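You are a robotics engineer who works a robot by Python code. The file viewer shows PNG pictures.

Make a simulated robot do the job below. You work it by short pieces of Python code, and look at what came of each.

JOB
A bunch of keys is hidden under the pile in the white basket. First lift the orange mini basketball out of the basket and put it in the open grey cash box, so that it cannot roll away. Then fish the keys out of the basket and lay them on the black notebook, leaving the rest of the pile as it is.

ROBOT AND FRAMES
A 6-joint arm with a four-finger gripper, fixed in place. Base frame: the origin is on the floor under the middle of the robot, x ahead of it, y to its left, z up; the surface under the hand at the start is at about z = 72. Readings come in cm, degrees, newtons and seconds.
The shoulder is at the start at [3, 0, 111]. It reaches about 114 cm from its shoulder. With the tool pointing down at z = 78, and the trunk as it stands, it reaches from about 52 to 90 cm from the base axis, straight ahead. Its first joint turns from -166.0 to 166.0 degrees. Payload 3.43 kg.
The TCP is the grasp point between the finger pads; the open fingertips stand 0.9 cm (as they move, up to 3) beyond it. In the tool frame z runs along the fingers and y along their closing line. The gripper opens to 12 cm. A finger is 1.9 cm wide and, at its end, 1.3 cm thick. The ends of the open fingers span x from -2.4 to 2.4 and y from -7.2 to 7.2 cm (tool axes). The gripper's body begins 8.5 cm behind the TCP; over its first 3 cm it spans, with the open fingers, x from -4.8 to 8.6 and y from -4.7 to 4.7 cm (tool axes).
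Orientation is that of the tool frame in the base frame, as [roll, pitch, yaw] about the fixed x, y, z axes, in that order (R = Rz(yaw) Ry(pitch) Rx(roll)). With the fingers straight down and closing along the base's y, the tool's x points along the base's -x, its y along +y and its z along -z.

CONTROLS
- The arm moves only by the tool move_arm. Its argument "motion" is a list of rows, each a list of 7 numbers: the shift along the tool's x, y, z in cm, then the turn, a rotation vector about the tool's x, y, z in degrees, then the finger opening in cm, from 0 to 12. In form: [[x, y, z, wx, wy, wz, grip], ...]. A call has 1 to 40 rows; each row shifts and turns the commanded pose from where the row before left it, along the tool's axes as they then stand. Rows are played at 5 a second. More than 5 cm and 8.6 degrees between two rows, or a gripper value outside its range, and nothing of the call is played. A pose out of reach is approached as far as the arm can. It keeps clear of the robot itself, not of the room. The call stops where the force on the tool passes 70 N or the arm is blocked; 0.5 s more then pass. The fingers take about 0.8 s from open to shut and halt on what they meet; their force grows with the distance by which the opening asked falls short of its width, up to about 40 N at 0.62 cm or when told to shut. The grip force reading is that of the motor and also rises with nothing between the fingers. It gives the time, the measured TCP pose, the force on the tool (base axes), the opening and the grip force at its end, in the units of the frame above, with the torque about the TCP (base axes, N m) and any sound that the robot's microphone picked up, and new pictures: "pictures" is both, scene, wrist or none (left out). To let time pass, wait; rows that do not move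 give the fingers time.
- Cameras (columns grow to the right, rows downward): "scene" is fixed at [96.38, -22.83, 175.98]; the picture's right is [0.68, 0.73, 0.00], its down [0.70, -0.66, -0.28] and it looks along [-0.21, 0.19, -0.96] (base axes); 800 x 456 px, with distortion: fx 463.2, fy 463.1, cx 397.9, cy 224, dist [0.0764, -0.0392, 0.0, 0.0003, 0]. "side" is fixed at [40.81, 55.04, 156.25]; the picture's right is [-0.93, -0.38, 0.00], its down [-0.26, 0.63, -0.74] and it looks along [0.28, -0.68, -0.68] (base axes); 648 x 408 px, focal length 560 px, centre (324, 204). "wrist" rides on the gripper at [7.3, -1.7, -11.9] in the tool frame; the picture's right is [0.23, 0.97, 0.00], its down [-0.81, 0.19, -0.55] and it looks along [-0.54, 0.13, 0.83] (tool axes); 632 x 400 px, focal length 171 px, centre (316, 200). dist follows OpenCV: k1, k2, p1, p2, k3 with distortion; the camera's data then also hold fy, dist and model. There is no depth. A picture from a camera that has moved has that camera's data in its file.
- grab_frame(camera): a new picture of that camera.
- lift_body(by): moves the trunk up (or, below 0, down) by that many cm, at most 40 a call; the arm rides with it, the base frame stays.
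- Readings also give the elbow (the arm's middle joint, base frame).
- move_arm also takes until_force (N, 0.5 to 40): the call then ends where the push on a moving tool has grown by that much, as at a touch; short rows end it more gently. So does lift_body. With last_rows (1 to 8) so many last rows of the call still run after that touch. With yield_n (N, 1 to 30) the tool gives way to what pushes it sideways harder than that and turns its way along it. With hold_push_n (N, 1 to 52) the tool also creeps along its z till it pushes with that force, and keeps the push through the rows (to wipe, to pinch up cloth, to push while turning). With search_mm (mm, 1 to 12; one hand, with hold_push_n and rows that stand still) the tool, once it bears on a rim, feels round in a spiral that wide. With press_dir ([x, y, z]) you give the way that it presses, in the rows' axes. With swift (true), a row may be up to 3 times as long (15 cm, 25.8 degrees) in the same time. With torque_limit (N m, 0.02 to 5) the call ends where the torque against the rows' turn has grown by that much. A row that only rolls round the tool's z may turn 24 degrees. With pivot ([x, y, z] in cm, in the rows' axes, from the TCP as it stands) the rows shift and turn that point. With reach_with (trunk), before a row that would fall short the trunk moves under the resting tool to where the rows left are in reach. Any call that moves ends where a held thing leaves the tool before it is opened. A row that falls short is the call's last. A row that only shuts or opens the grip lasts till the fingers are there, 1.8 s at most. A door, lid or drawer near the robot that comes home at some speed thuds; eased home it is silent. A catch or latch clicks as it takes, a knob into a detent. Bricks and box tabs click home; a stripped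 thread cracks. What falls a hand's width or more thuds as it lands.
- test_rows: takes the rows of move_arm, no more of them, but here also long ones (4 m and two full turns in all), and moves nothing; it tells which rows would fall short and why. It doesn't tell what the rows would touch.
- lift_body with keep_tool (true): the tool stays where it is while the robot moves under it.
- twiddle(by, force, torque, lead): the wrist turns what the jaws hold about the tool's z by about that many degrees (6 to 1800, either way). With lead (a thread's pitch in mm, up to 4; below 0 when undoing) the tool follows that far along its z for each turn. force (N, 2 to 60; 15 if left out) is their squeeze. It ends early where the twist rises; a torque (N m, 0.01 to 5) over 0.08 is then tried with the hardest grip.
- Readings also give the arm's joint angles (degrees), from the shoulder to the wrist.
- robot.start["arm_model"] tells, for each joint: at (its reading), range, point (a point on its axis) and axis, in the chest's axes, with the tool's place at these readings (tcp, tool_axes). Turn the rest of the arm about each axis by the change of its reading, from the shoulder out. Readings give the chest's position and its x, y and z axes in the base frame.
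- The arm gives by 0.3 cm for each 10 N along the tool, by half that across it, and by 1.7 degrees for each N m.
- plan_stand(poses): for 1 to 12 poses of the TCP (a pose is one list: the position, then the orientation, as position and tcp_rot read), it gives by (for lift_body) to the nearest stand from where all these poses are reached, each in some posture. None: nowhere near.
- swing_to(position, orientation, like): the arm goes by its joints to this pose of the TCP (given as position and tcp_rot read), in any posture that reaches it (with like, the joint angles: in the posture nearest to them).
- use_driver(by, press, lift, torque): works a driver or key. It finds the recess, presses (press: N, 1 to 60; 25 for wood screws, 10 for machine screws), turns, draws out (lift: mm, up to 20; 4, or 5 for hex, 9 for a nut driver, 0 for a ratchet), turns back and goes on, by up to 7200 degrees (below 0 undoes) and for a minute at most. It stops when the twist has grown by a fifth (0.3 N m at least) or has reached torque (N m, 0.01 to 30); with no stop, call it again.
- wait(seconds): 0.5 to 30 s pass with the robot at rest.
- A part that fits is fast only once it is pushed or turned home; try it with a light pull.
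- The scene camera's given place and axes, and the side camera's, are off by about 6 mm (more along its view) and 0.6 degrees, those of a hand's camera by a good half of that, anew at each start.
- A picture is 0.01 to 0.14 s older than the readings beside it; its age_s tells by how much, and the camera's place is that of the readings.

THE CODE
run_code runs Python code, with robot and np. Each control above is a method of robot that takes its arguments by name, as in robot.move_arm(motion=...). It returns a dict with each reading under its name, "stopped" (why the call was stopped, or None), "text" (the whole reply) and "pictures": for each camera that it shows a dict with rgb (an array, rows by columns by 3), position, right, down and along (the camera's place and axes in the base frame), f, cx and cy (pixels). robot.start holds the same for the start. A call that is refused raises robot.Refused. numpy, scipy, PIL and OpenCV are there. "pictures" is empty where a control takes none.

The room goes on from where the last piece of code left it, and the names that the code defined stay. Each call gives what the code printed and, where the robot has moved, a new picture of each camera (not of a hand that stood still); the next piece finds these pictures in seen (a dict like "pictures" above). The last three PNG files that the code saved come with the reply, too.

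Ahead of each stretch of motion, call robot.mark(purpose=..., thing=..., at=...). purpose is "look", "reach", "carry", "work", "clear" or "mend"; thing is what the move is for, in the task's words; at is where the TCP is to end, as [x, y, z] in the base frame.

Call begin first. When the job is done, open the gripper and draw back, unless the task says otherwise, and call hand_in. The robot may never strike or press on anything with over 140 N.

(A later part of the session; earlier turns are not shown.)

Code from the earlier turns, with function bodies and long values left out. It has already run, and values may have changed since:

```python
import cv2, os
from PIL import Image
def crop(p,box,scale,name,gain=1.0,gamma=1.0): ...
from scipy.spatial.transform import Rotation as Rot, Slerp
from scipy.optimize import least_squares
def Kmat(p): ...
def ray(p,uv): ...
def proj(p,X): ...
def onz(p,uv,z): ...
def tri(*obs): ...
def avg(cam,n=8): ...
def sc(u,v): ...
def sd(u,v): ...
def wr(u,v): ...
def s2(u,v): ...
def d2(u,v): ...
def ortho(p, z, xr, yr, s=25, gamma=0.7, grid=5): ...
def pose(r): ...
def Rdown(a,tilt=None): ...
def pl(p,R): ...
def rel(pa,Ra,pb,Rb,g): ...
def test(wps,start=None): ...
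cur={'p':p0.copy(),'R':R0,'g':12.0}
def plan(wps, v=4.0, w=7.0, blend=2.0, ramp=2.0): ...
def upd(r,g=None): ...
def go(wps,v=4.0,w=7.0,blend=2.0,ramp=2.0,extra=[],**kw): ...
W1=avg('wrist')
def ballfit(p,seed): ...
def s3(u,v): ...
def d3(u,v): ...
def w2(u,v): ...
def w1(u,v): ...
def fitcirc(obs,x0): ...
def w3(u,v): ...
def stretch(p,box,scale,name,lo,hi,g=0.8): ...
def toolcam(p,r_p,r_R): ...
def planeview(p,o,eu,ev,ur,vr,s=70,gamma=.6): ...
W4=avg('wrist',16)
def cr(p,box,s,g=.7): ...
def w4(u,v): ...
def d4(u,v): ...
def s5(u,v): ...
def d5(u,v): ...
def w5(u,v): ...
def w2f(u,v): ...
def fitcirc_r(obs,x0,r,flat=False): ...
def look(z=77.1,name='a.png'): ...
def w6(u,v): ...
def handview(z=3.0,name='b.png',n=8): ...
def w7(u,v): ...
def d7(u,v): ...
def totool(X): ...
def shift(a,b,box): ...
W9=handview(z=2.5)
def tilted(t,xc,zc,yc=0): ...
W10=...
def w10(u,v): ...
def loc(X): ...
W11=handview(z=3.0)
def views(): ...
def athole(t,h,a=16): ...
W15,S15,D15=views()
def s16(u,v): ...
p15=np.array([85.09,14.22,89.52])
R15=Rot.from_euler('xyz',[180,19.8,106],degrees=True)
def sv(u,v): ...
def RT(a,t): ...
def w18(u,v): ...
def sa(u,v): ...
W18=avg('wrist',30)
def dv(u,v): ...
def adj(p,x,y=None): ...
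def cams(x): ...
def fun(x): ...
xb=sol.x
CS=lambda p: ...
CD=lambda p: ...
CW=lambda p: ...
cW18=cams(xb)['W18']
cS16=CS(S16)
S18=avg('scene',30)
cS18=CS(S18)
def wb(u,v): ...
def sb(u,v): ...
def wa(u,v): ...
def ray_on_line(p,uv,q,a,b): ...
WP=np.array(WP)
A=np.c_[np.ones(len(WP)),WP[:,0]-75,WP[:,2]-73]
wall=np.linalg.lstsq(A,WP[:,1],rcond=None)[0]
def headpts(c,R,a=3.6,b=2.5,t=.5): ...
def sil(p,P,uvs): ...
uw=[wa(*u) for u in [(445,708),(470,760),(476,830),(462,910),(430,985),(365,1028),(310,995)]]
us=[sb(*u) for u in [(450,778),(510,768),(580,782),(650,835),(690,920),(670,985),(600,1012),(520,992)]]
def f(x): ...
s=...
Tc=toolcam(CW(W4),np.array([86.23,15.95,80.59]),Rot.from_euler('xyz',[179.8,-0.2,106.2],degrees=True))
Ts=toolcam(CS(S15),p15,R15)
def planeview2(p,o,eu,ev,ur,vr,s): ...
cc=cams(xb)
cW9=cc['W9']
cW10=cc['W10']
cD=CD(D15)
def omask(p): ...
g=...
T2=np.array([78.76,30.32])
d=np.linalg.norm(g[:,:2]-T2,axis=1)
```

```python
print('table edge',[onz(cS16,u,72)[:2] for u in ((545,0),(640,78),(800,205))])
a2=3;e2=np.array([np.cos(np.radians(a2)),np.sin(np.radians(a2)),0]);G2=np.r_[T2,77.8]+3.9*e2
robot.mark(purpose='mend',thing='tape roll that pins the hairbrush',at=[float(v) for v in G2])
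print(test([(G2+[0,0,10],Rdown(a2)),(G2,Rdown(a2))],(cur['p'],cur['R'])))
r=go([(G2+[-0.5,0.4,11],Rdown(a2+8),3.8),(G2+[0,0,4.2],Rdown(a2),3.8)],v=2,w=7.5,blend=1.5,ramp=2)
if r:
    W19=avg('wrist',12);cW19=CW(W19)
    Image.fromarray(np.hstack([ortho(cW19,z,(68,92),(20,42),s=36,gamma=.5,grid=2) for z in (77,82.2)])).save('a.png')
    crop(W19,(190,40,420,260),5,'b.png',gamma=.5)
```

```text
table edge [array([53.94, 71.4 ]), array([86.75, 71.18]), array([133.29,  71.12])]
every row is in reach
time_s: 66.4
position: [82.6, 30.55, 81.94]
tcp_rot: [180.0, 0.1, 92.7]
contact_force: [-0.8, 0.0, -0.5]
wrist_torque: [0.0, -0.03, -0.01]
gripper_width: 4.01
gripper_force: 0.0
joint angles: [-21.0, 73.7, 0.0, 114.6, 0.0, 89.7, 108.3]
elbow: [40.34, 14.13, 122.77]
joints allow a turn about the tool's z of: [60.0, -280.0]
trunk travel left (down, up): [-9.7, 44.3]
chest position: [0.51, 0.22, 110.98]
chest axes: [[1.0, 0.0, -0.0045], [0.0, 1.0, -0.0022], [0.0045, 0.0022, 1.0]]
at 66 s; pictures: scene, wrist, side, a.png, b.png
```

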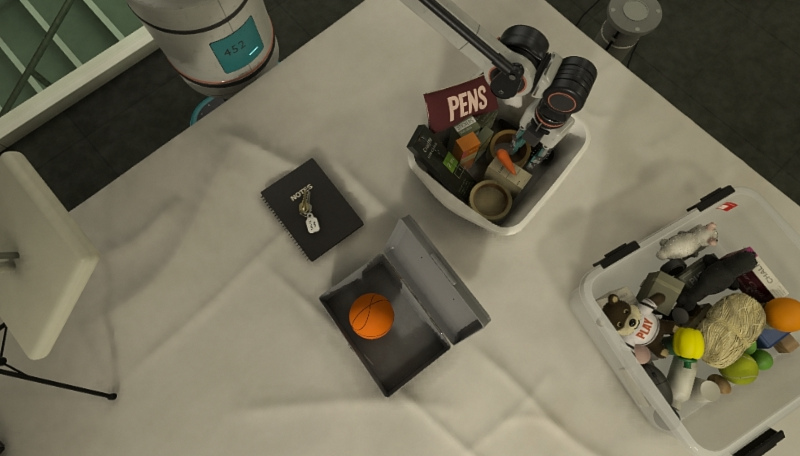

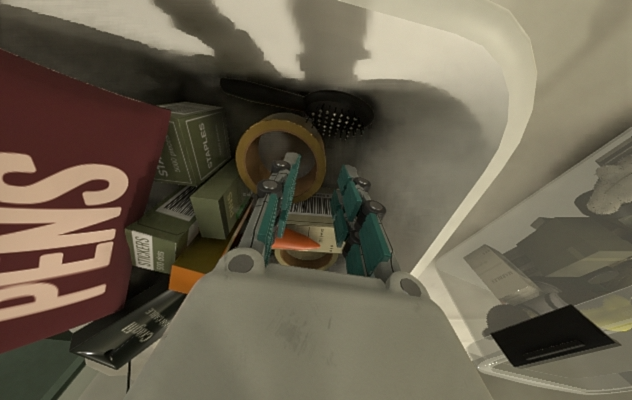

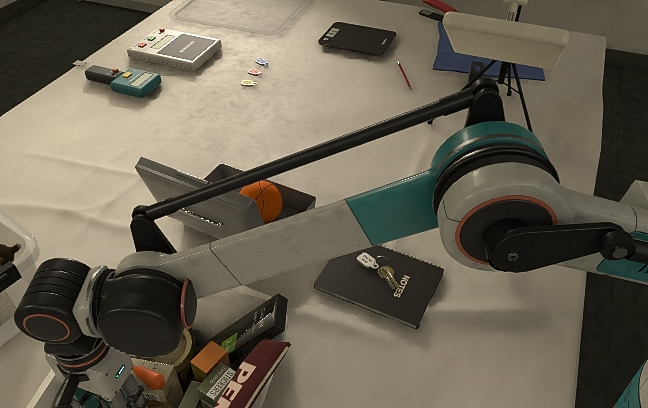

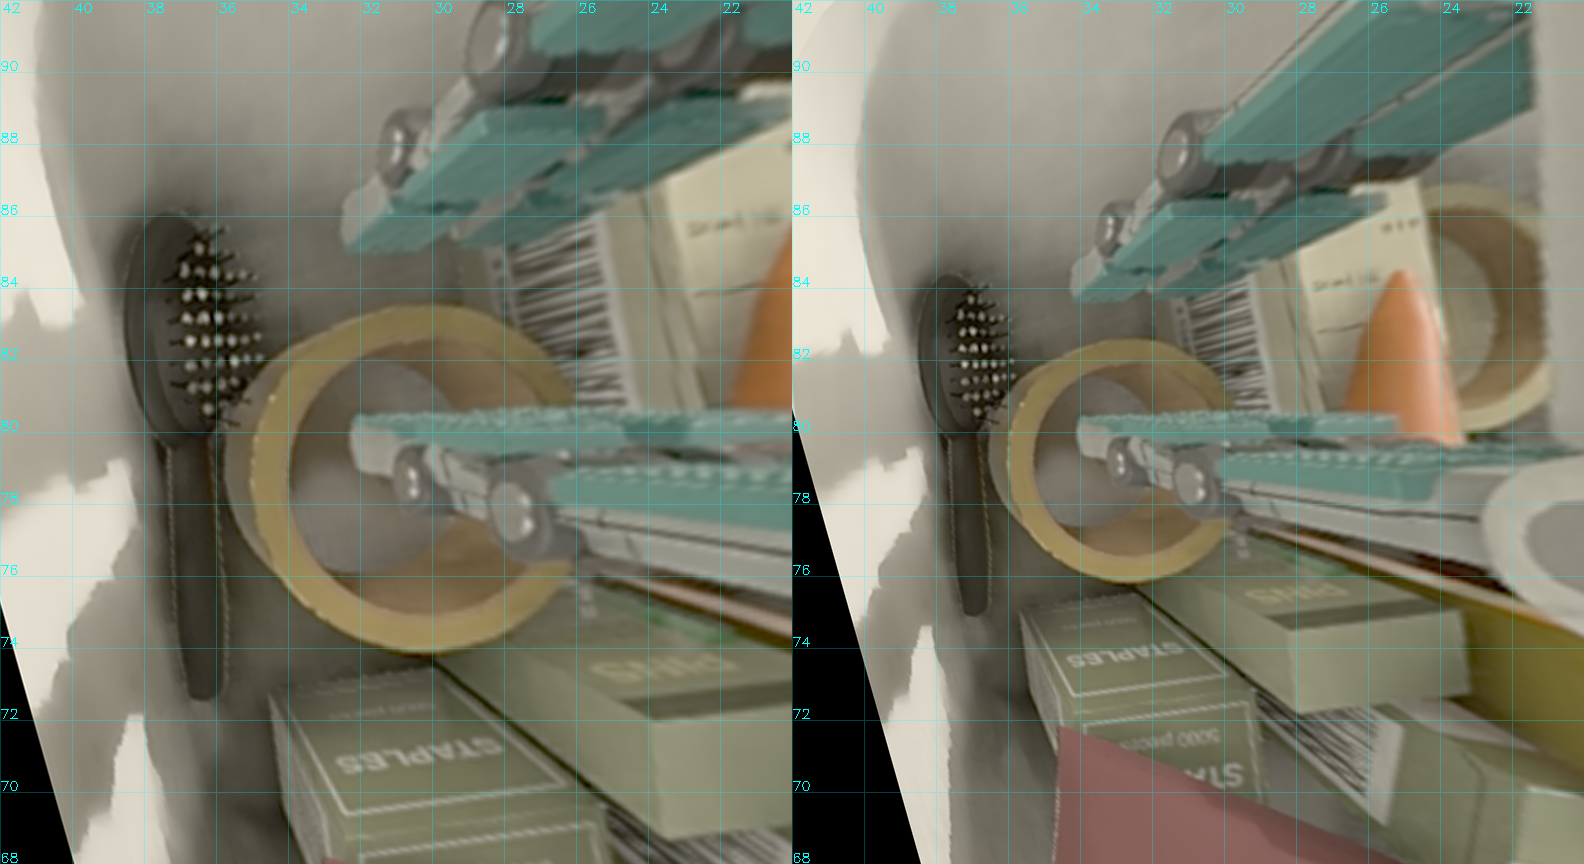

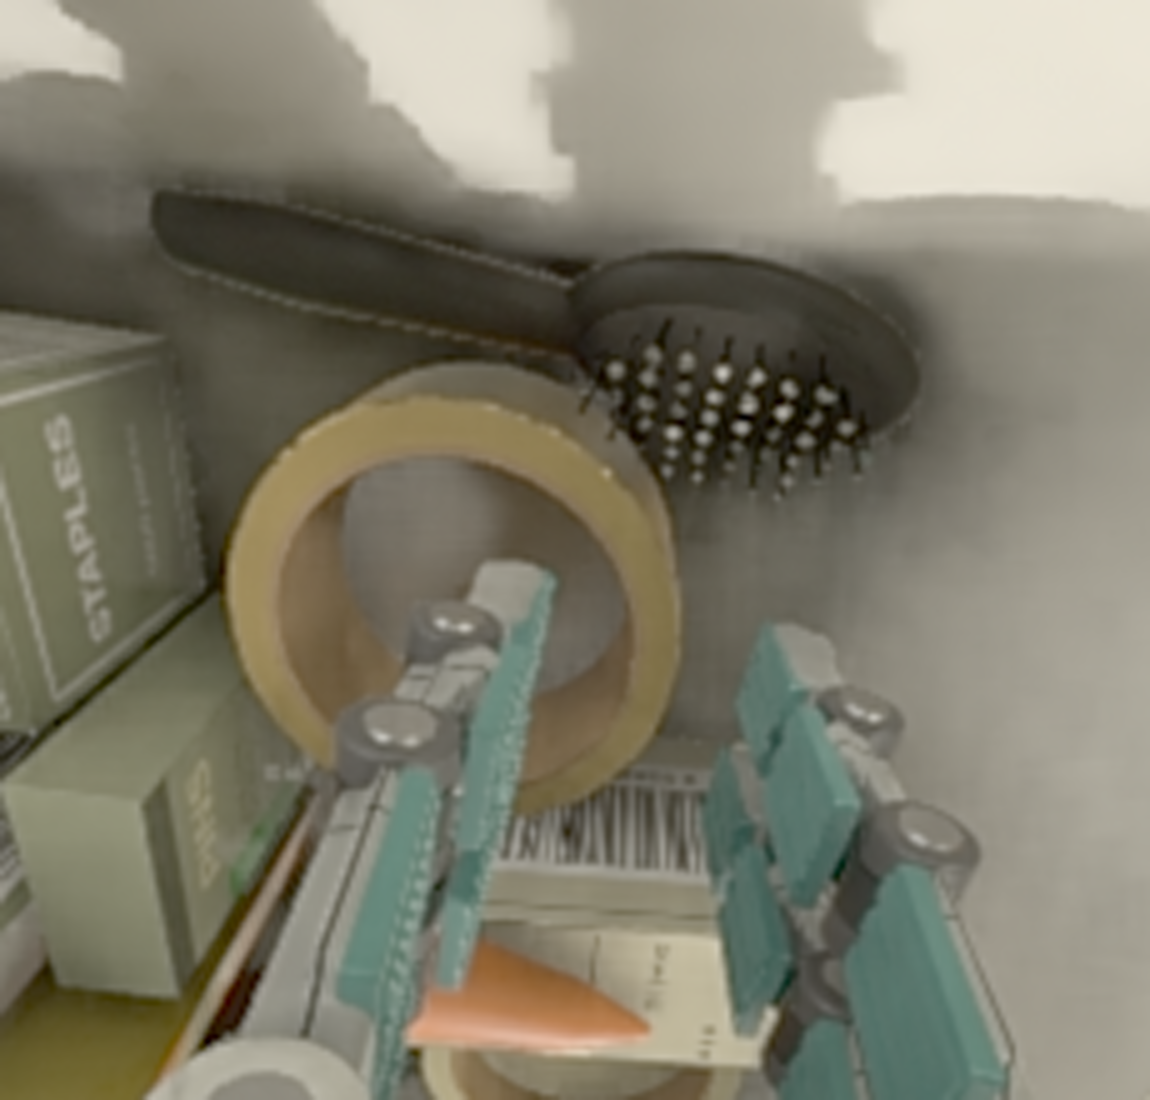

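```python
def w19(u,v): return (190+(u+.5)/5-.5,40+(v+.5)/5-.5)
print('handle end',tri((cW19,w19(153,215)),(cW18,w18(553,455)),(cS16,sa(197,360))))
print('neck top',tri((cW19,w19(570,290)),(cW18,wa(440,705))))
print('tip',tri((cW19,w19(920,375)),(cW18,w18(478,797)),(cS16,sa(725,715))))
print('pens',tri((cW19,(171,110)),(cW18,w18(534,436))))
print('staples base',onz(cW19,w19(163,338),72.3),onz(cW19,w19(207,585),72.3))
print('carrot tip',tri((cW19,w19(650,1028)),(cW18,w18(128,755))))
u19=[w19(*u) for u in [(575,280),(620,258),(700,250),(780,262),(860,295),(905,335),(920,380),(905,420),(875,445)]]
def f(x):
    R=Rot.from_euler('ZYX',x[3:6],degrees=True);P=headpts(x[:3],R,x[6],x[7],x[8])
    return np.r_[sil(cW18,P,uw),sil(cS18,P,us),sil(cW19,P,u19),(x[3]-6)/10,(x[4]+6)/10,(x[8]-.45)*3]
s=least_squares(f,[83,37,74.5,6,-6,50,3.6,2.5,.5],jac=lambda x:np.array([(f(x+.02*e)-f(x-.02*e))/.04 for e in np.eye(9)]).T);print(s.x,np.abs(s.fun).max())
for u in [(185,190),(185,268),(300,208),(285,302),(440,245),(425,332),(560,283),(550,352)]:print(u,onz(cW19,w19(*u),73.7))
S19=avg('scene',12);crop(S19,(485,70,595,180),9,'a.png',gamma=.7)
crop(W19,(120,0,500,140),3,'b.png',gamma=.7)
```

```text
handle end (array([71.01, 35.79, 73.08]), array([0.21, 0.14, 0.14]))
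neck top (array([79.5 , 36.94, 74.25]), array([0.13, 0.13]))
tip (array([86.76, 37.44, 74.59]), array([0.14, 0.1 , 0.2 ]))
pens (array([70.47, 33.92, 80.11]), array([0.07, 0.07]))
staples base [70.64 33.47 72.3 ] [71.64 27.75 72.3 ]
carrot tip (array([84.89, 23.98, 81.11]), array([0.04, 0.04]))
[83.15 36.69 74.25  5.02 -2.72 42.95  3.78  2.31  0.33] 1.1029581113781879
(185, 190) [71.72 36.59 73.7 ]
(185, 268) [71.72 35.23 73.7 ]
(300, 208) [73.92 36.91 73.7 ]
(285, 302) [73.72 35.17 73.7 ]
(440, 245) [76.69 37.05 73.7 ]
(425, 332) [76.62 35.42 73.7 ]
(560, 283) [79.18 37.07 73.7 ]
(550, 352) [79.26 35.78 73.7 ]
at 66 s; pictures: a.png, b.png
```

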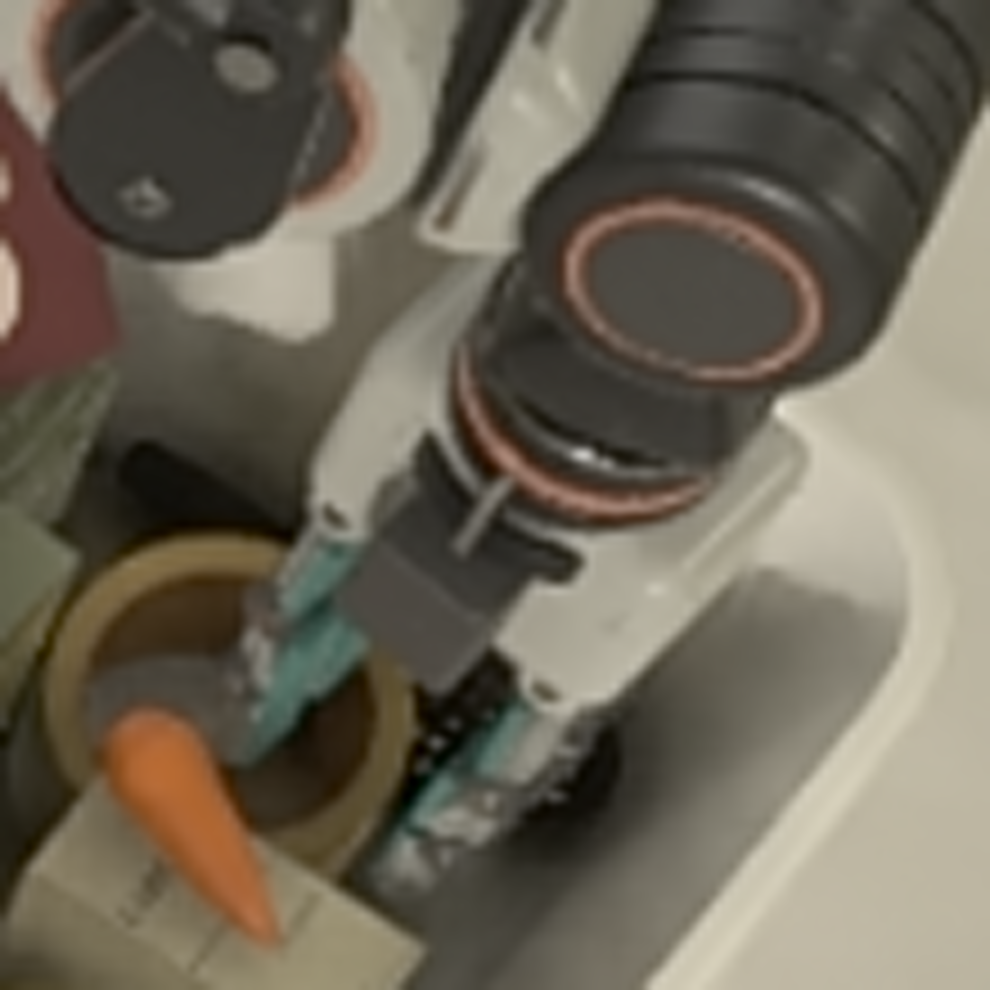

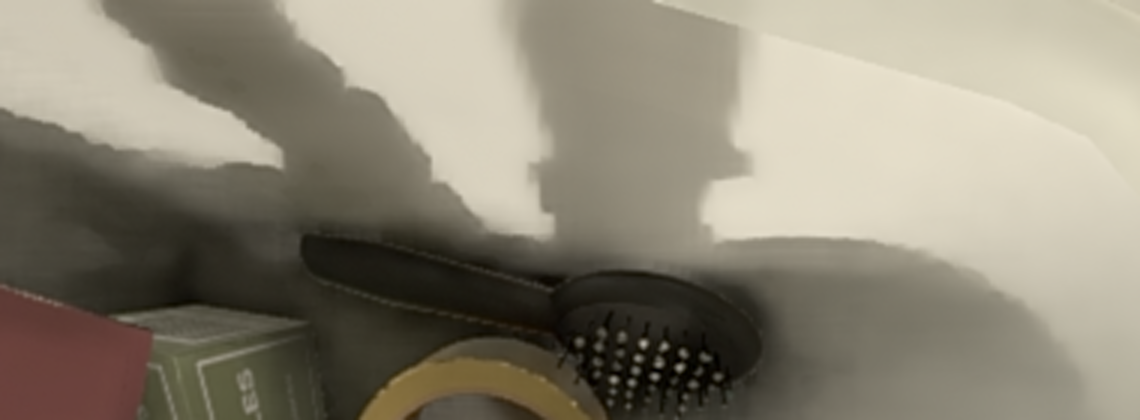

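```python
G2=np.array([78.72,30.22,77.8])+3.9*e2
r=go([(G2,Rdown(a2),3.4)],v=0.5,ramp=0,until_force=3)
if r and r['stopped'] is None:
    r=robot.move_arm(motion=[[0,0,0,0,0,0,2.5],[0,0,0,0,0,0,1.3]]);upd(r,1.3)
    PT2=(cur['p'].copy(),cur['R'])
    if r['gripper_force']>12 and np.linalg.norm(r['contact_force'])<6:
        r=go([(PT2[0]+[0.1,0.1,2.2],cur['R'],1.3),(PT2[0]+[0.1,0.8,3.3],cur['R'],1.3),(PT2[0]+[0.1,1.9,4.3],cur['R'],1.3)],v=0.45,ramp=0,blend=.3,until_force=5)
W20=avg('wrist',6);crop(W20,(190,40,420,260),5,'b.png',gamma=.5)
```

```text
time_s: 68.6
position: [82.72, 30.49, 77.72]
tcp_rot: [-179.9, 0.2, 93.4]
contact_force: [-0.2, 0.1, -0.1]
wrist_torque: [-0.04, 0.0, -0.01]
gripper_width: 3.4
gripper_force: 0.0
joint angles: [-20.9, 77.6, 0.0, 116.9, -0.1, 89.9, 107.7]
elbow: [40.99, 14.45, 120.01]
joints allow a turn about the tool's z of: [60.0, -280.0]
trunk travel left (down, up): [-9.7, 44.3]
chest position: [0.51, 0.22, 110.98]
chest axes: [[1.0, 0.0, -0.0045], [0.0, 1.0, -0.0022], [0.0045, 0.0022, 1.0]]
time_s: 70.3
position: [82.73, 30.45, 77.74]
tcp_rot: [179.9, 0.0, 93.3]
contact_force: [-0.1, -0.7, 0.4]
mean force: [-0.08, 0.03, -0.13]
wrist_torque: [0.03, -0.06, 0.0]
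gripper_width: 1.81
gripper_force: 23.7
joint angles: [-20.9, 77.3, 0.0, 117.2, 0.0, 89.6, 107.6]
elbow: [40.93, 14.38, 120.1]
joints allow a turn about the tool's z of: [60.0, -280.0]
trunk travel left (down, up): [-9.7, 44.3]
chest position: [0.51, 0.22, 110.98]
chest axes: [[1.0, 0.0, -0.0045], [0.0, 1.0, -0.0022], [0.0045, 0.0022, 1.0]]
time_s: 73.2
position: [82.76, 32.49, 82.03]
tcp_rot: [179.9, 0.1, 93.3]
contact_force: [0.2, 0.3, -1.2]
wrist_torque: [0.02, -0.05, 0.03]
gripper_width: 1.81
gripper_force: 23.9
joint angles: [-22.0, 75.0, 0.0, 112.8, -0.1, 89.6, 108.7]
elbow: [40.52, 14.96, 121.87]
joints allow a turn about the tool's z of: [60.0, -280.0]
trunk travel left (down, up): [-9.7, 44.3]
chest position: [0.51, 0.23, 110.98]
chest axes: [[1.0, 0.0, -0.0045], [0.0, 1.0, -0.0022], [0.0045, 0.0022, 1.0]]
at 73 s; pictures: scene, wrist, side, b.png
```

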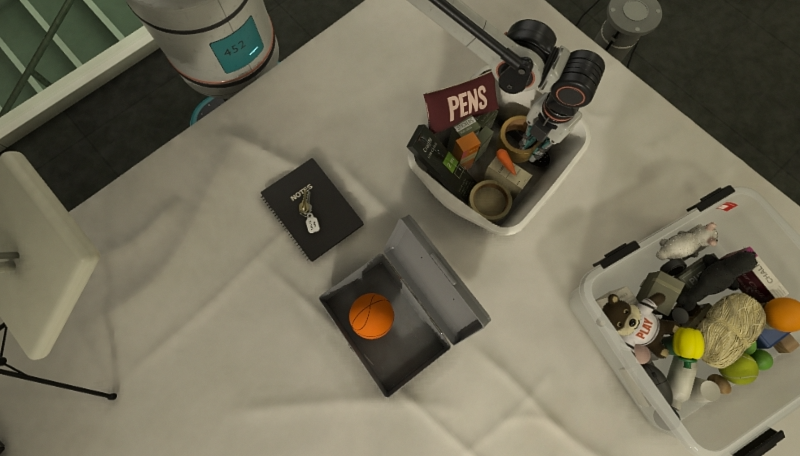

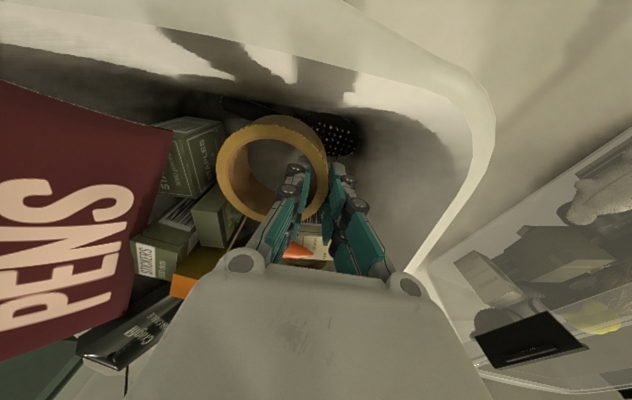

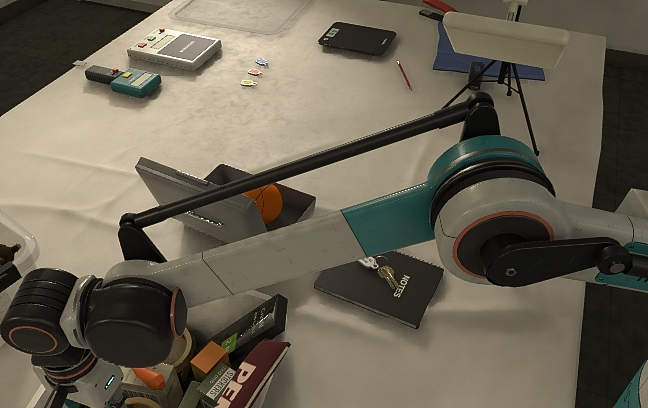

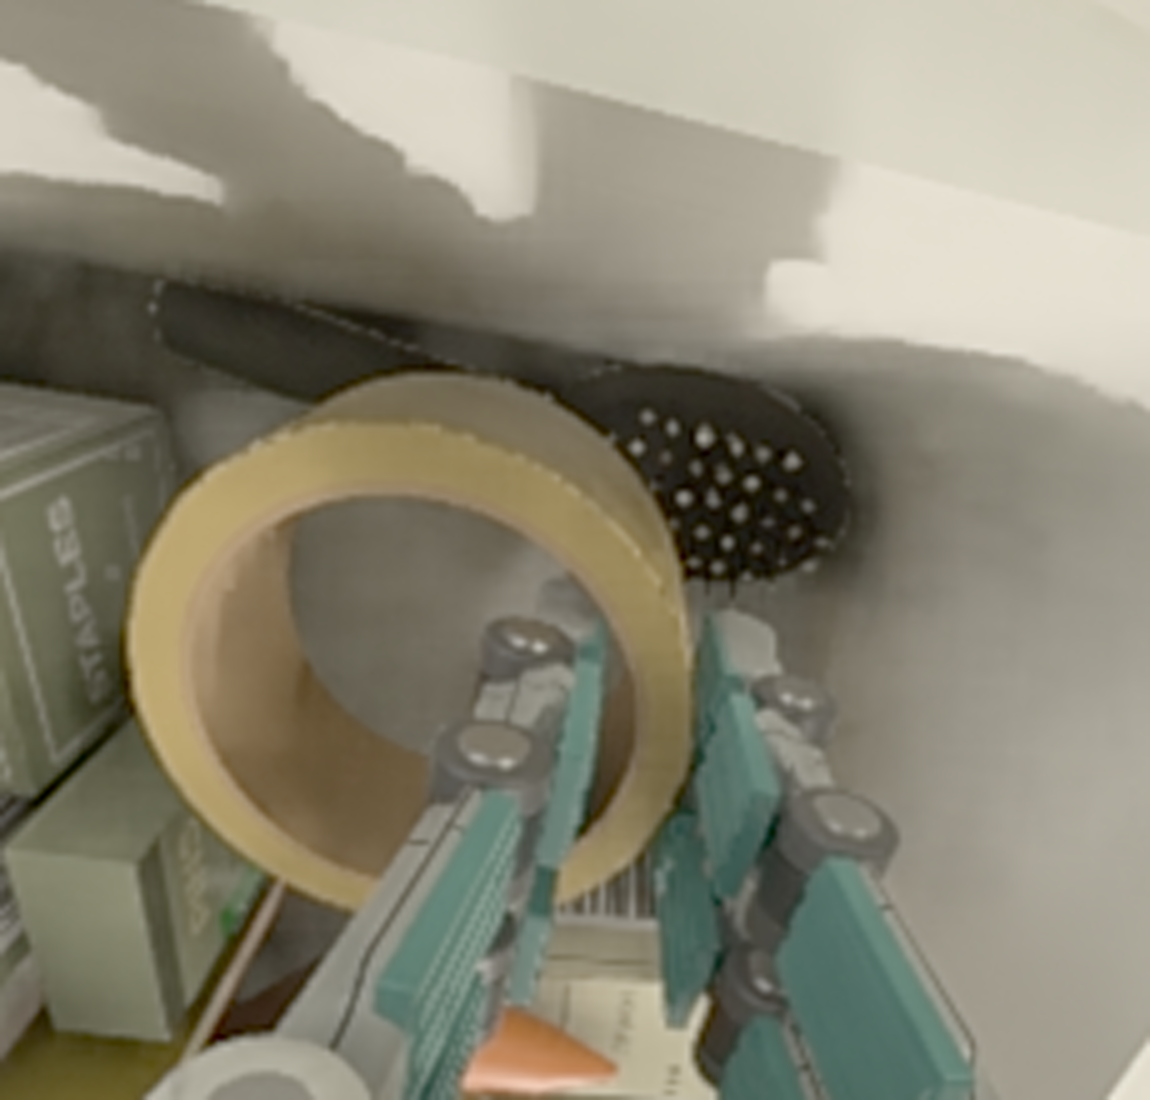

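```python
R2=PT2[1]
robot.mark(purpose='mend',thing='tape roll that pins the hairbrush',at=[69,52,77.5])
r=go([([82.7,32.9,86],R2,1.3),([82.2,33.3,93],R2,1.3),([76,43,95.5],R2,1.3),([69.5,51.7,93],R2,1.3),([69,52,79.2],R2,1.3)],v=3,ramp=3,blend=1.5)
if r and r['stopped'] is None:
    r=go([([69,52,76.6],R2,1.3)],v=0.35,ramp=0,until_force=3)
S21=avg('scene',16);crop(S21,(480,85,590,195),9,'a.png',gamma=.5)
Image.fromarray(ortho(CS(S21),73.2,(66,94),(22,44),s=36,gamma=.55,grid=2)).save('b.png')
```

```text
time_s: 77.4
position: [69.17, 51.99, 79.15]
tcp_rot: [-180.0, -0.1, 93.3]
contact_force: [0.9, 0.1, -1.8]
wrist_torque: [0.01, -0.02, 0.0]
gripper_width: 1.81
gripper_force: 23.8
joint angles: [-38.1, 73.9, 0.0, 118.9, 0.1, 89.7, 124.8]
elbow: [34.32, 24.67, 122.72]
joints allow a turn about the tool's z of: [40.0, -290.0]
trunk travel left (down, up): [-9.7, 44.3]
chest position: [0.43, 0.38, 110.99]
chest axes: [[1.0, 0.0, -0.0039], [0.0, 1.0, -0.0033], [0.0039, 0.0033, 1.0]]
time_s: 79.4
position: [69.13, 52.01, 77.3]
tcp_rot: [179.9, -0.2, 93.3]
contact_force: [-0.4, -0.4, 0.4]
wrist_torque: [-0.02, -0.02, 0.01]
gripper_width: 1.81
gripper_force: 23.9
joint angles: [-38.2, 75.5, 0.0, 120.0, 0.2, 89.7, 124.9]
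elbow: [34.74, 24.67, 121.54]
joints allow a turn about the tool's z of: [40.0, -290.0]
trunk travel left (down, up): [-9.7, 44.3]
chest position: [0.41, 0.37, 110.99]
chest axes: [[1.0, 0.0, -0.0037], [0.0, 1.0, -0.0032], [0.0037, 0.0032, 1.0]]
stopped in row 8: the force on the tool changed by as much as was asked; the commanded pose now lies on the row's line, as far along as the tool got
at 79 s; pictures: scene, wrist, side, a.png, b.png
```

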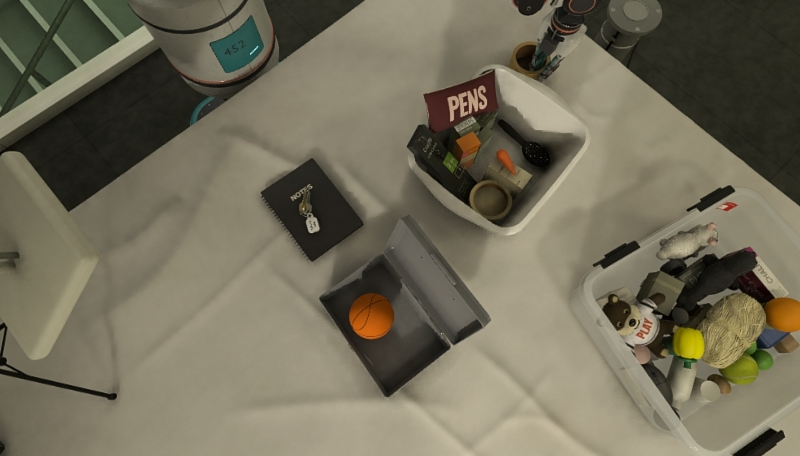

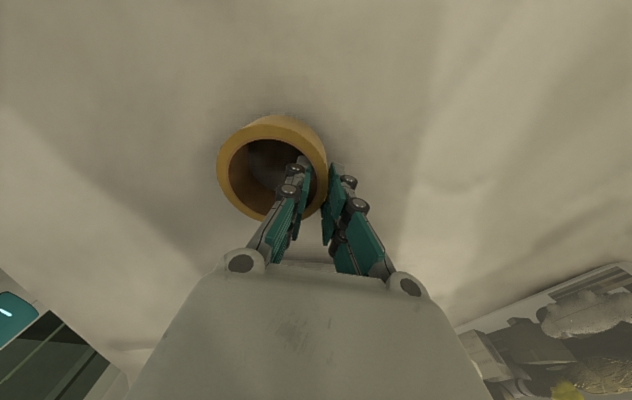

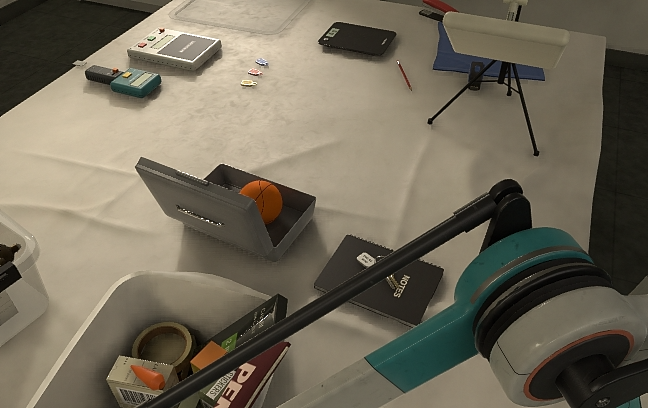

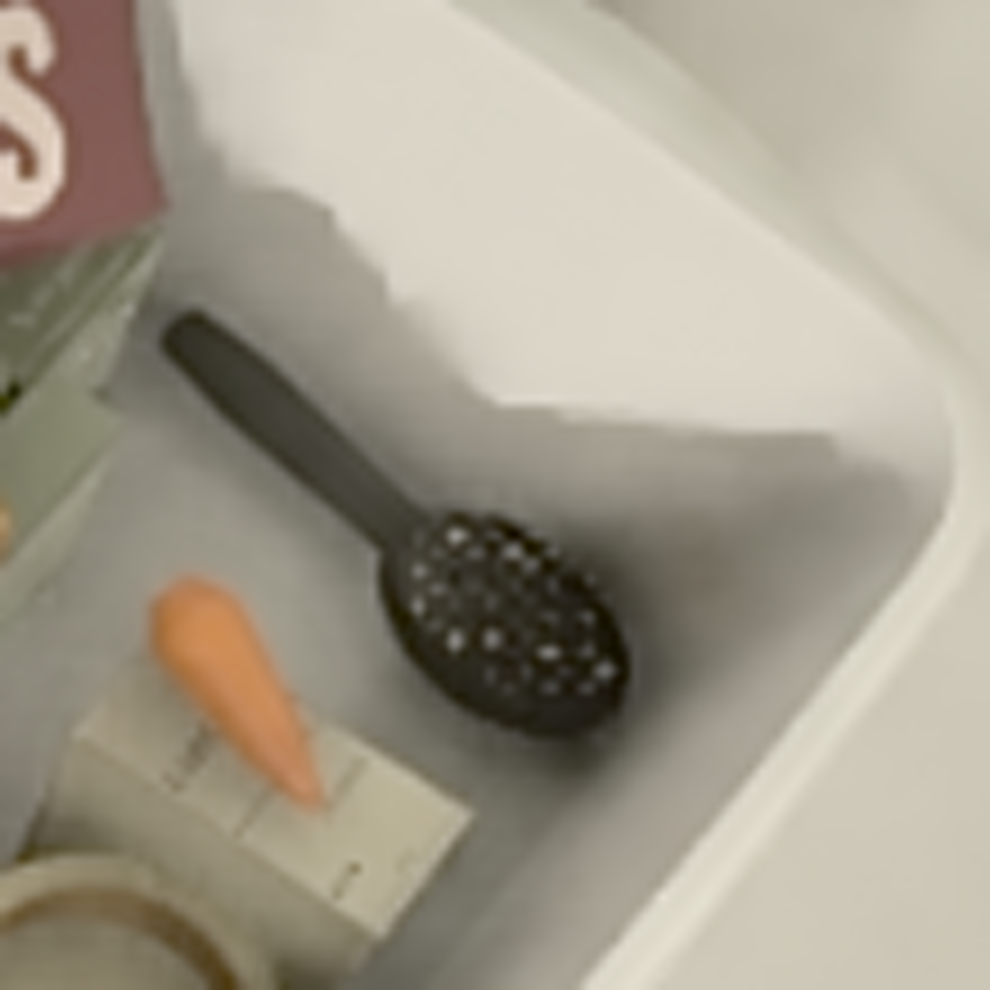

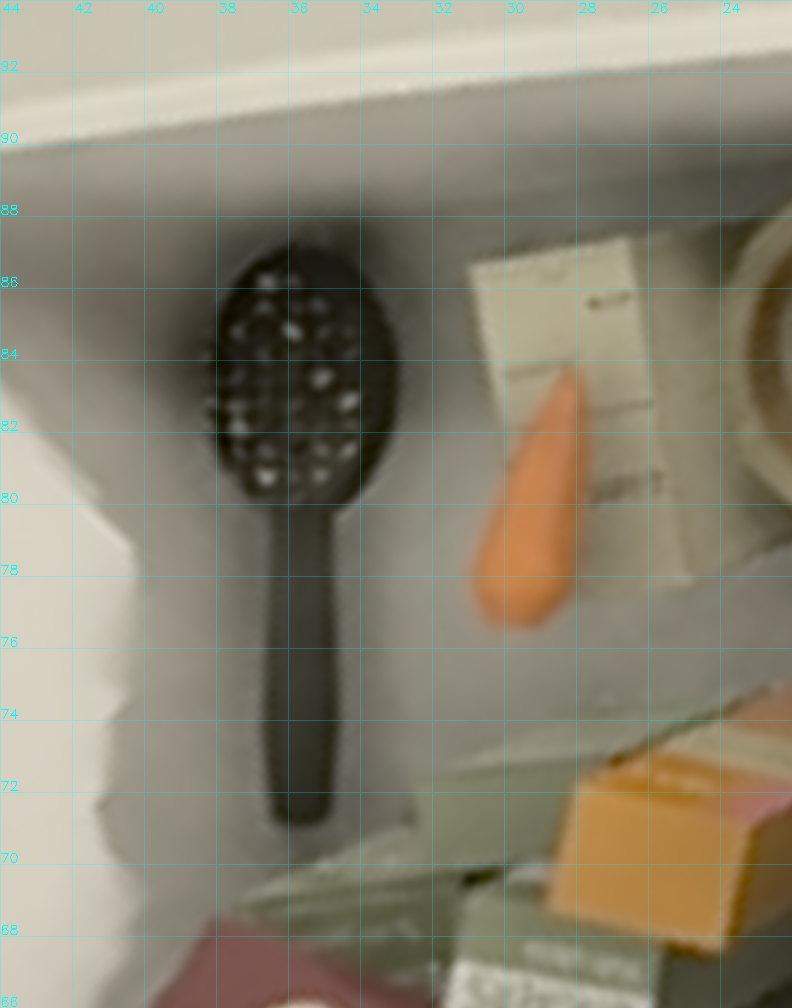

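```python
PT3=(cur['p'].copy(),cur['R'])
Rn=Rot.from_rotvec(np.array([np.cos(np.radians(5)),np.sin(np.radians(5)),0])*3,degrees=True)*RT(95,-13)
print(Rn.apply([0,0,-1]))
def neck(c): return np.array(c,float)-Rn.apply([-2.4,0,2.9])
print(neck([79.3,35.4,72.5]),test([(neck([79.3,35.4,90]),Rn),(neck([79.3,35.4,72.3]),Rn)],PT3))
robot.mark(purpose='mend',thing='hairbrush from the pile',at=[float(v) for v in neck([79.3,35.4,72.5])])
r=robot.move_arm(motion=[[0,0,0,0,0,0,3.3]]);upd(r,3.3)
r=go([(cur['p']+[0,0,7],cur['R'],3.3),([70,50,93],Rdown(35),3.3),([77.3,36.5,94.5],RT(85,-10),2.3),(neck([79.3,34.8,85]),Rn,2.3),(neck([79.3,35.2,76.3]),Rn,2.3)],v=3,w=7.5,ramp=2,blend=1.5)
if r:
    W22=avg('wrist',12);cW22=CW(W22);S22=avg('scene',8)
    Image.fromarray(ortho(cW22,73.1,(68,90),(28,42),s=50,gamma=.5,grid=1)).save('a.png')
    crop(W22,(240,70,400,260),6,'b.png',gamma=.5)
```

```text
[ 0.23 -0.03  0.97]
[77.64 35.08 75.86] would fall short: row 2 (row 2: joint 2 at its end (1 is at the shoulder); short by 0.9 cm and 0.0 degrees; the last pose is in reach with the trunk moved by -5.0 cm; with reach_with the robot looks for a place from which the rows are in reach)
time_s: 80.2
position: [69.06, 51.97, 77.32]
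tcp_rot: [-180.0, -0.1, 93.3]
contact_force: [0.1, -0.1, 0.0]
mean force: [0.39, 0.0, -0.04]
wrist_torque: [-0.01, 0.0, 0.03]
gripper_width: 3.24
gripper_force: 0.0
joint angles: [-38.2, 75.5, 0.0, 120.1, 0.2, 89.7, 124.9]
elbow: [34.74, 24.67, 121.54]
joints allow a turn about the tool's z of: [40.0, -290.0]
trunk travel left (down, up): [-9.7, 44.3]
chest position: [0.41, 0.37, 110.99]
chest axes: [[1.0, 0.0, -0.0037], [0.0, 1.0, -0.0032], [0.0037, 0.0032, 1.0]]
time_s: 84.9
position: [77.55, 34.74, 79.67]
tcp_rot: [176.8, -12.8, -174.7]
contact_force: [-0.3, 0.3, 0.6]
wrist_torque: [0.03, -0.01, 0.01]
gripper_width: 2.32
gripper_force: 0.0
joint angles: [-23.0, 79.5, 0.0, 112.5, 6.9, 100.9, 18.7]
elbow: [40.59, 16.29, 118.47]
joints allow a turn about the tool's z of: [150.0, -190.0]
trunk travel left (down, up): [-9.7, 44.3]
chest position: [0.53, 0.16, 111.0]
chest axes: [[1.0, 0.0, -0.0044], [0.0, 1.0, -0.0023], [0.0044, 0.0023, 1.0]]
at 85 s; pictures: scene, wrist, side, a.png, b.png
```

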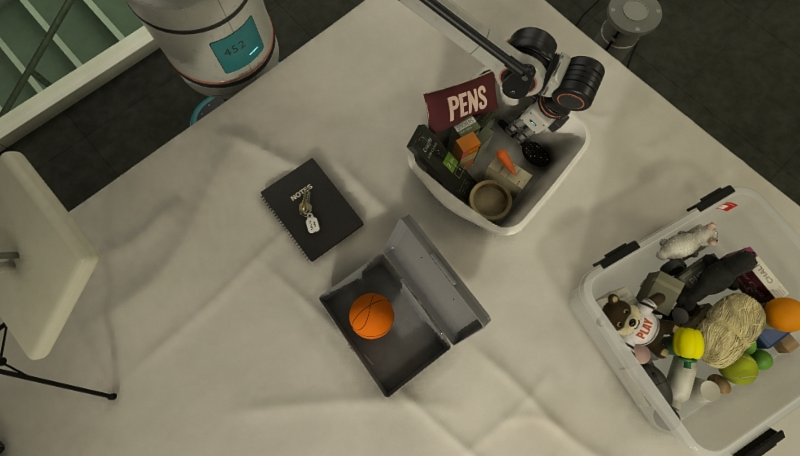

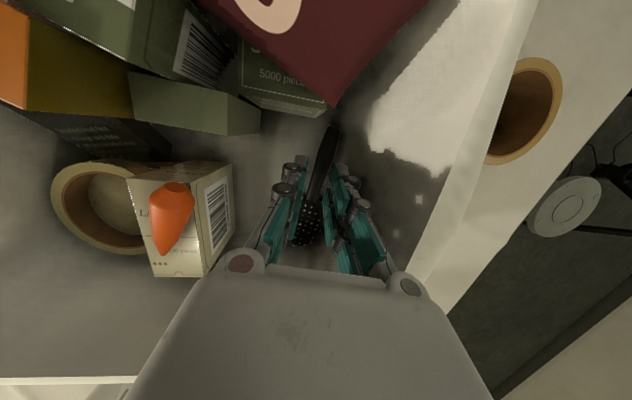

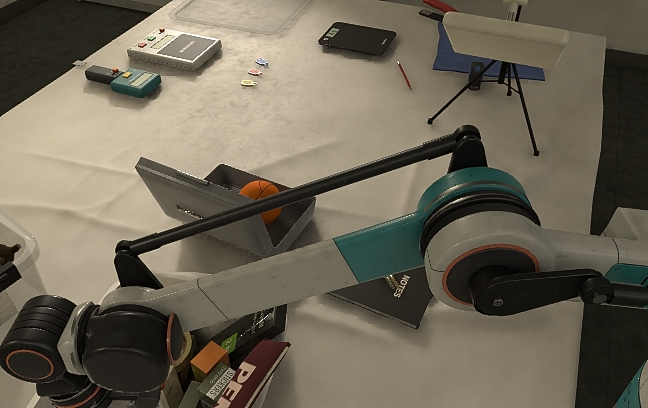

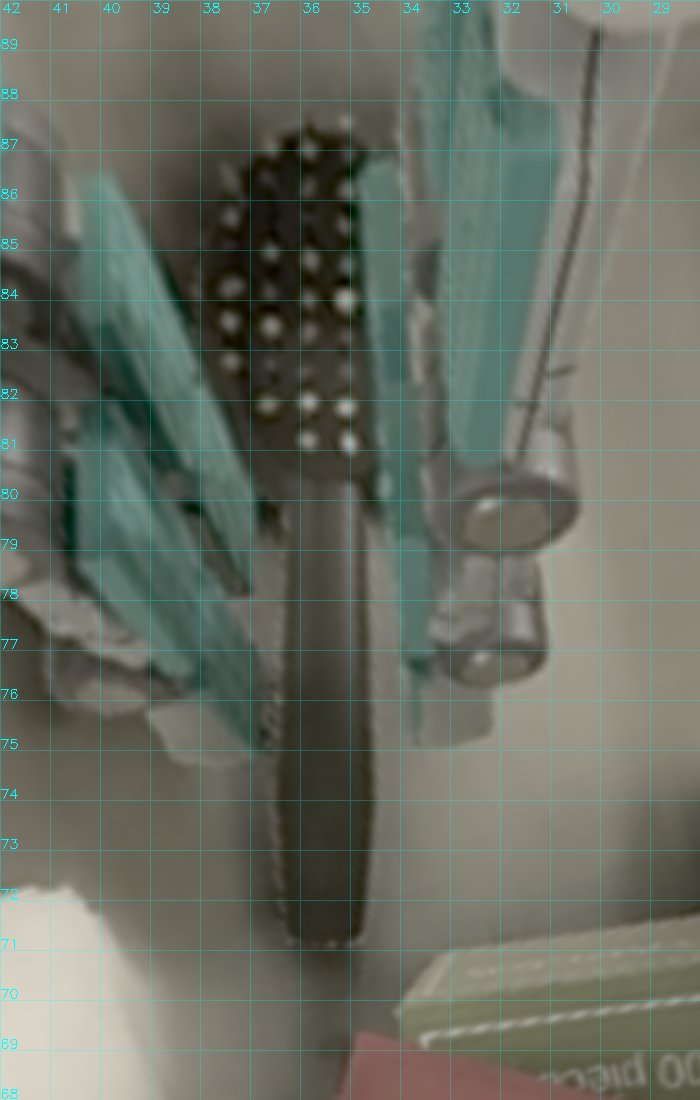

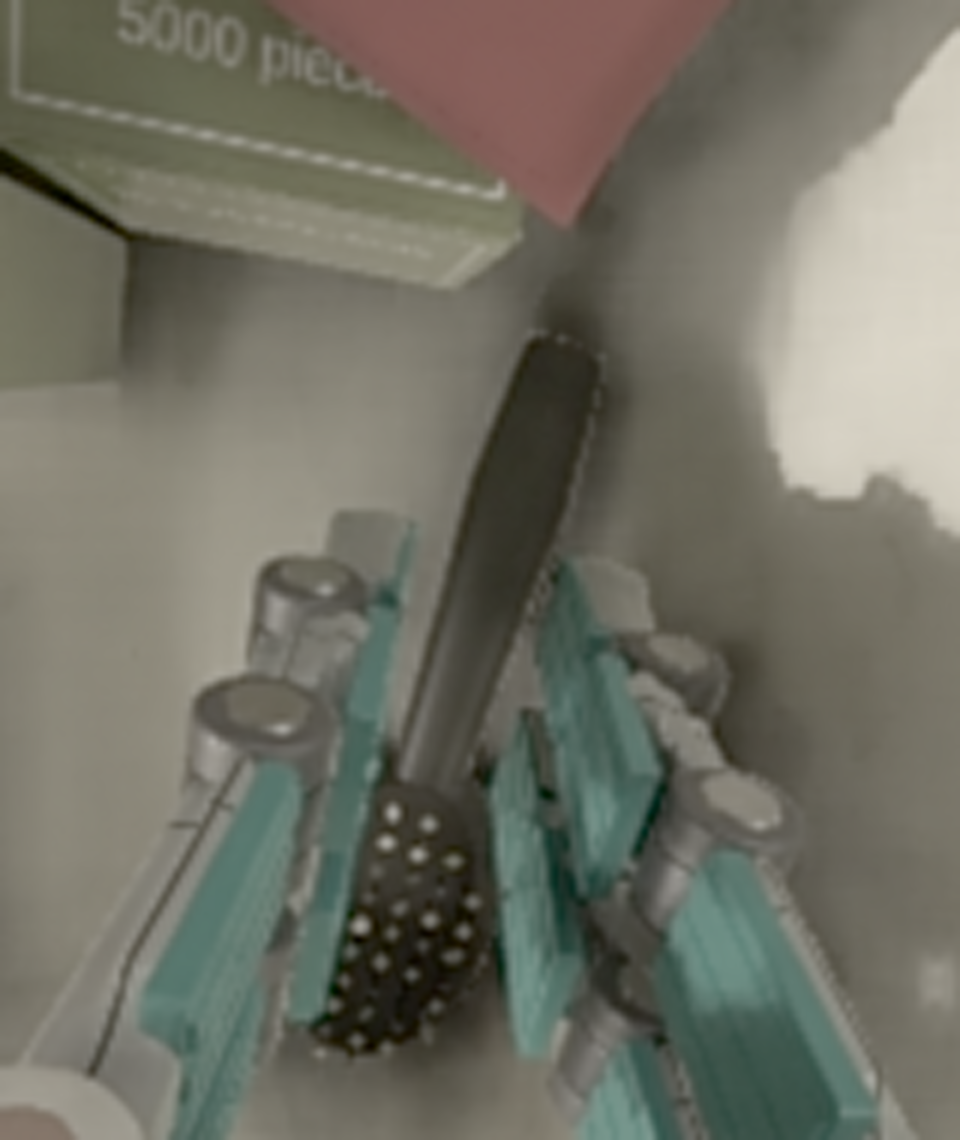

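```python
for t in (12,11,10,9,8):
    Rn=Rot.from_rotvec(np.array([1,0.05,0])*3,degrees=True)*RT(93,-t)
    tx=test([(neck([79.3,35.35,72.4]),Rn)],(cur['p'],cur['R']));print(t,tx)
    if 'every' in tx:break
r=go([(neck([79.3,35.4,74.5]),Rn,2.3),(neck([79.3,35.35,72.5]),Rn,2.3)],v=0.35,w=1.5,ramp=0,blend=.3,until_force=2.5)
if r:
    print(cur['p']+cur['R'].apply([-2.4,0,2.9]))
    W23=avg('wrist',8);crop(W23,(240,70,400,260),6,'b.png',gamma=.5)
```

```text
12 every row is in reach
time_s: 87.2
position: [77.7, 35.1, 77.39]
tcp_rot: [177.2, -11.7, -176.2]
contact_force: [1.8, -2.1, -0.7]
wrist_torque: [-0.04, -0.06, 0.03]
gripper_width: 2.25
gripper_force: 0.0
joint angles: [-23.3, 81.2, 0.0, 114.1, 6.6, 99.9, 20.3]
elbow: [40.9, 16.61, 117.58]
joints allow a turn about the tool's z of: [150.0, -190.0]
trunk travel left (down, up): [-9.7, 44.3]
chest position: [0.55, 0.14, 111.0]
chest axes: [[1.0, -0.0001, -0.0045], [0.0001, 1.0, -0.0022], [0.0045, 0.0022, 1.0]]
stopped in row 9: the force on the tool changed by as much as was asked; the commanded pose now lies on the row's line, as far along as the tool got
[79.45 35.36 74.07]
at 87 s; pictures: scene, wrist, side, b.png
```

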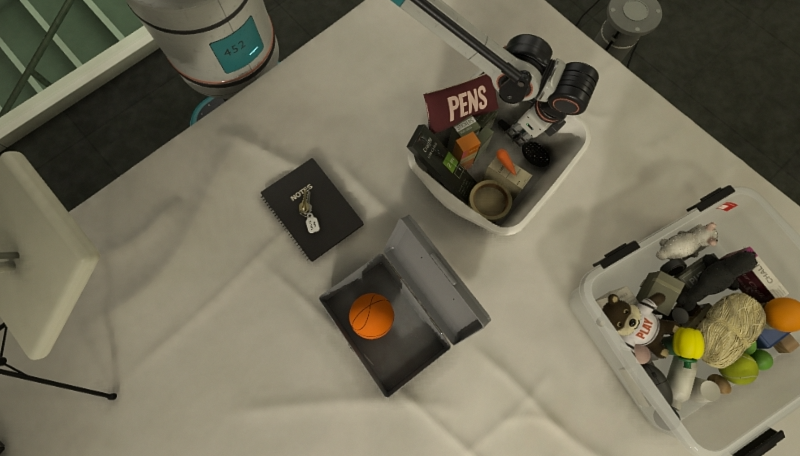

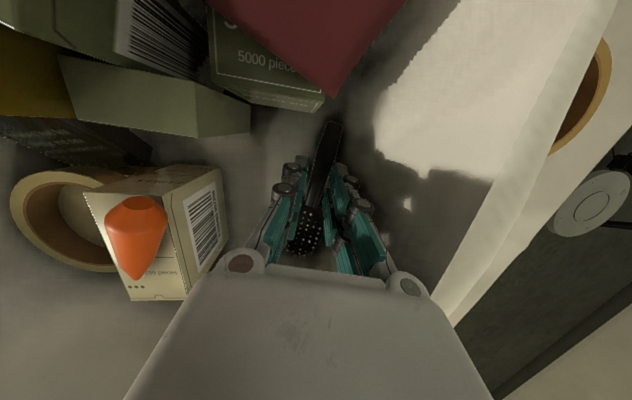

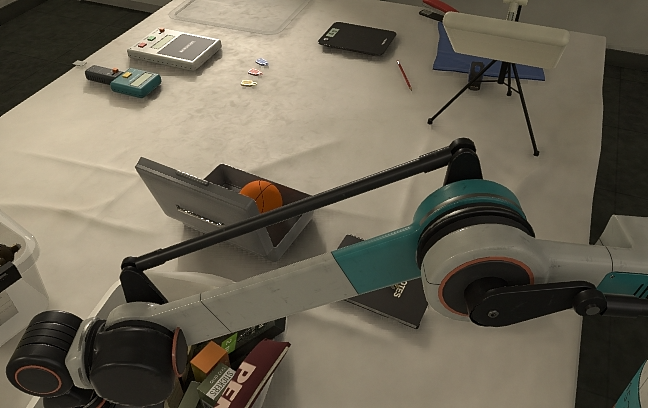

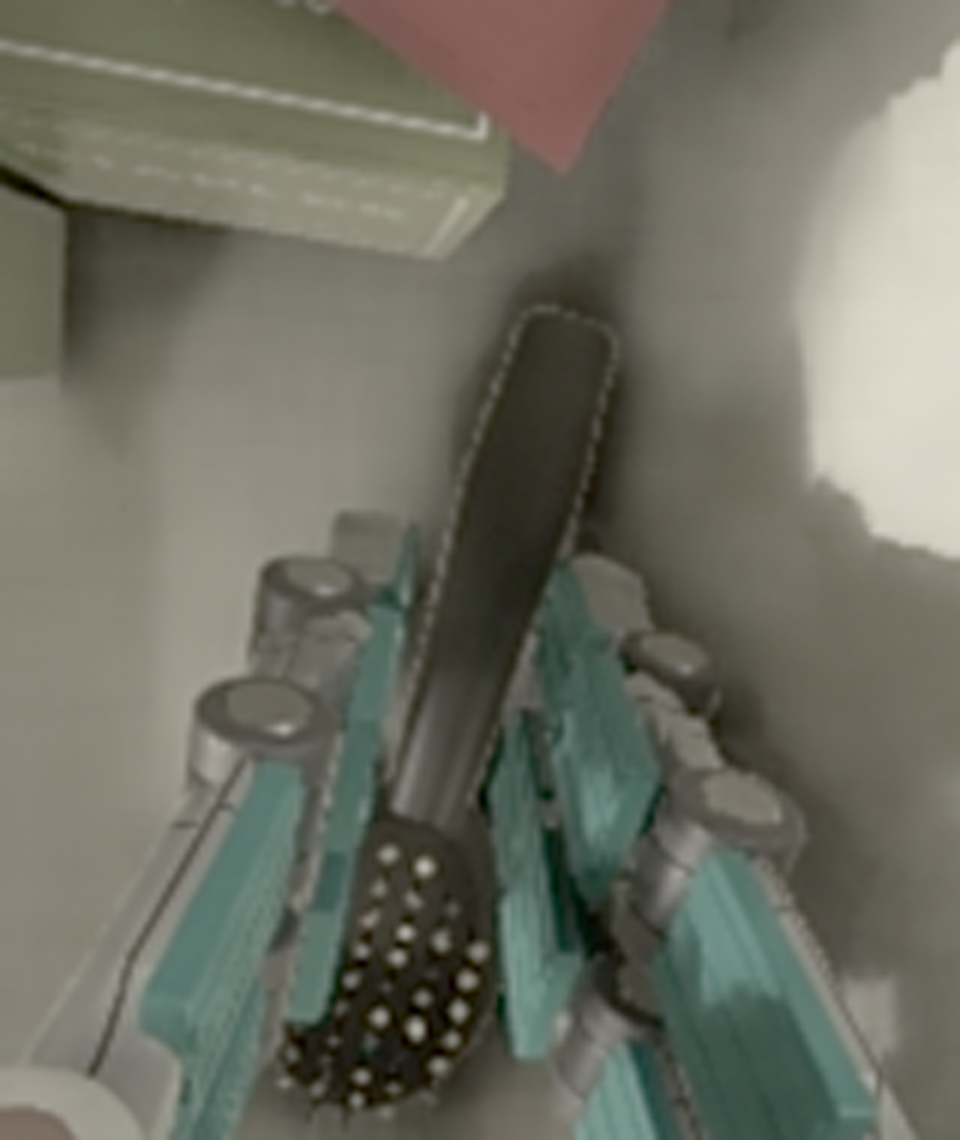

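```python
def w22(u,v): return (240+(u+.5)/6-.5,70+(v+.5)/6-.5)
def s21(u,v): return (480+(u+.5)/9-.5,85+(v+.5)/9-.5)
cW23=CW(W23);cS21=CS(S21)
print('end',tri((cW23,w22(570,315)),(cW22,w22(567,338)),(cS21,s21(176,322))),'neck',tri((cW23,w22(432,826)),(cS21,s21(408,530))))
Rn=Rot.from_rotvec(np.array([1,0.1,0])*4,degrees=True)*RT(97,-12)
r=go([(neck([79.35,35.2,73.7]),Rn,2.3),(neck([79.3,35.15,72.6]),Rn,2.3)],v=0.25,w=1.5,ramp=0,blend=.1,until_force=3.5)
if r:
    print(cur['p']+cur['R'].apply([-2.4,0,2.9]))
    W24=avg('wrist',8);crop(W24,(240,70,400,260),6,'b.png',gamma=.5)
```

```text
end (array([71.22, 35.38, 73.76]), array([0.05, 0.09, 0.04])) neck (array([80.  , 35.44, 74.15]), array([0.19, 0.19]))
time_s: 90.0
position: [77.47, 34.78, 75.89]
tcp_rot: [175.6, -11.9, -172.1]
contact_force: [1.5, -1.9, 0.8]
wrist_torque: [-0.03, -0.04, -0.02]
gripper_width: 2.25
gripper_force: 0.1
joint angles: [-22.9, 82.4, 0.0, 115.3, 7.4, 100.1, 16.2]
elbow: [40.98, 16.26, 116.58]
joints allow a turn about the tool's z of: [150.0, -180.0]
trunk travel left (down, up): [-9.7, 44.3]
chest position: [0.53, 0.13, 111.0]
chest axes: [[1.0, -0.0001, -0.0043], [0.0001, 1.0, -0.0021], [0.0043, 0.0021, 1.0]]
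[79.17 35.24 72.57]
at 90 s; pictures: scene, wrist, side, b.png
```

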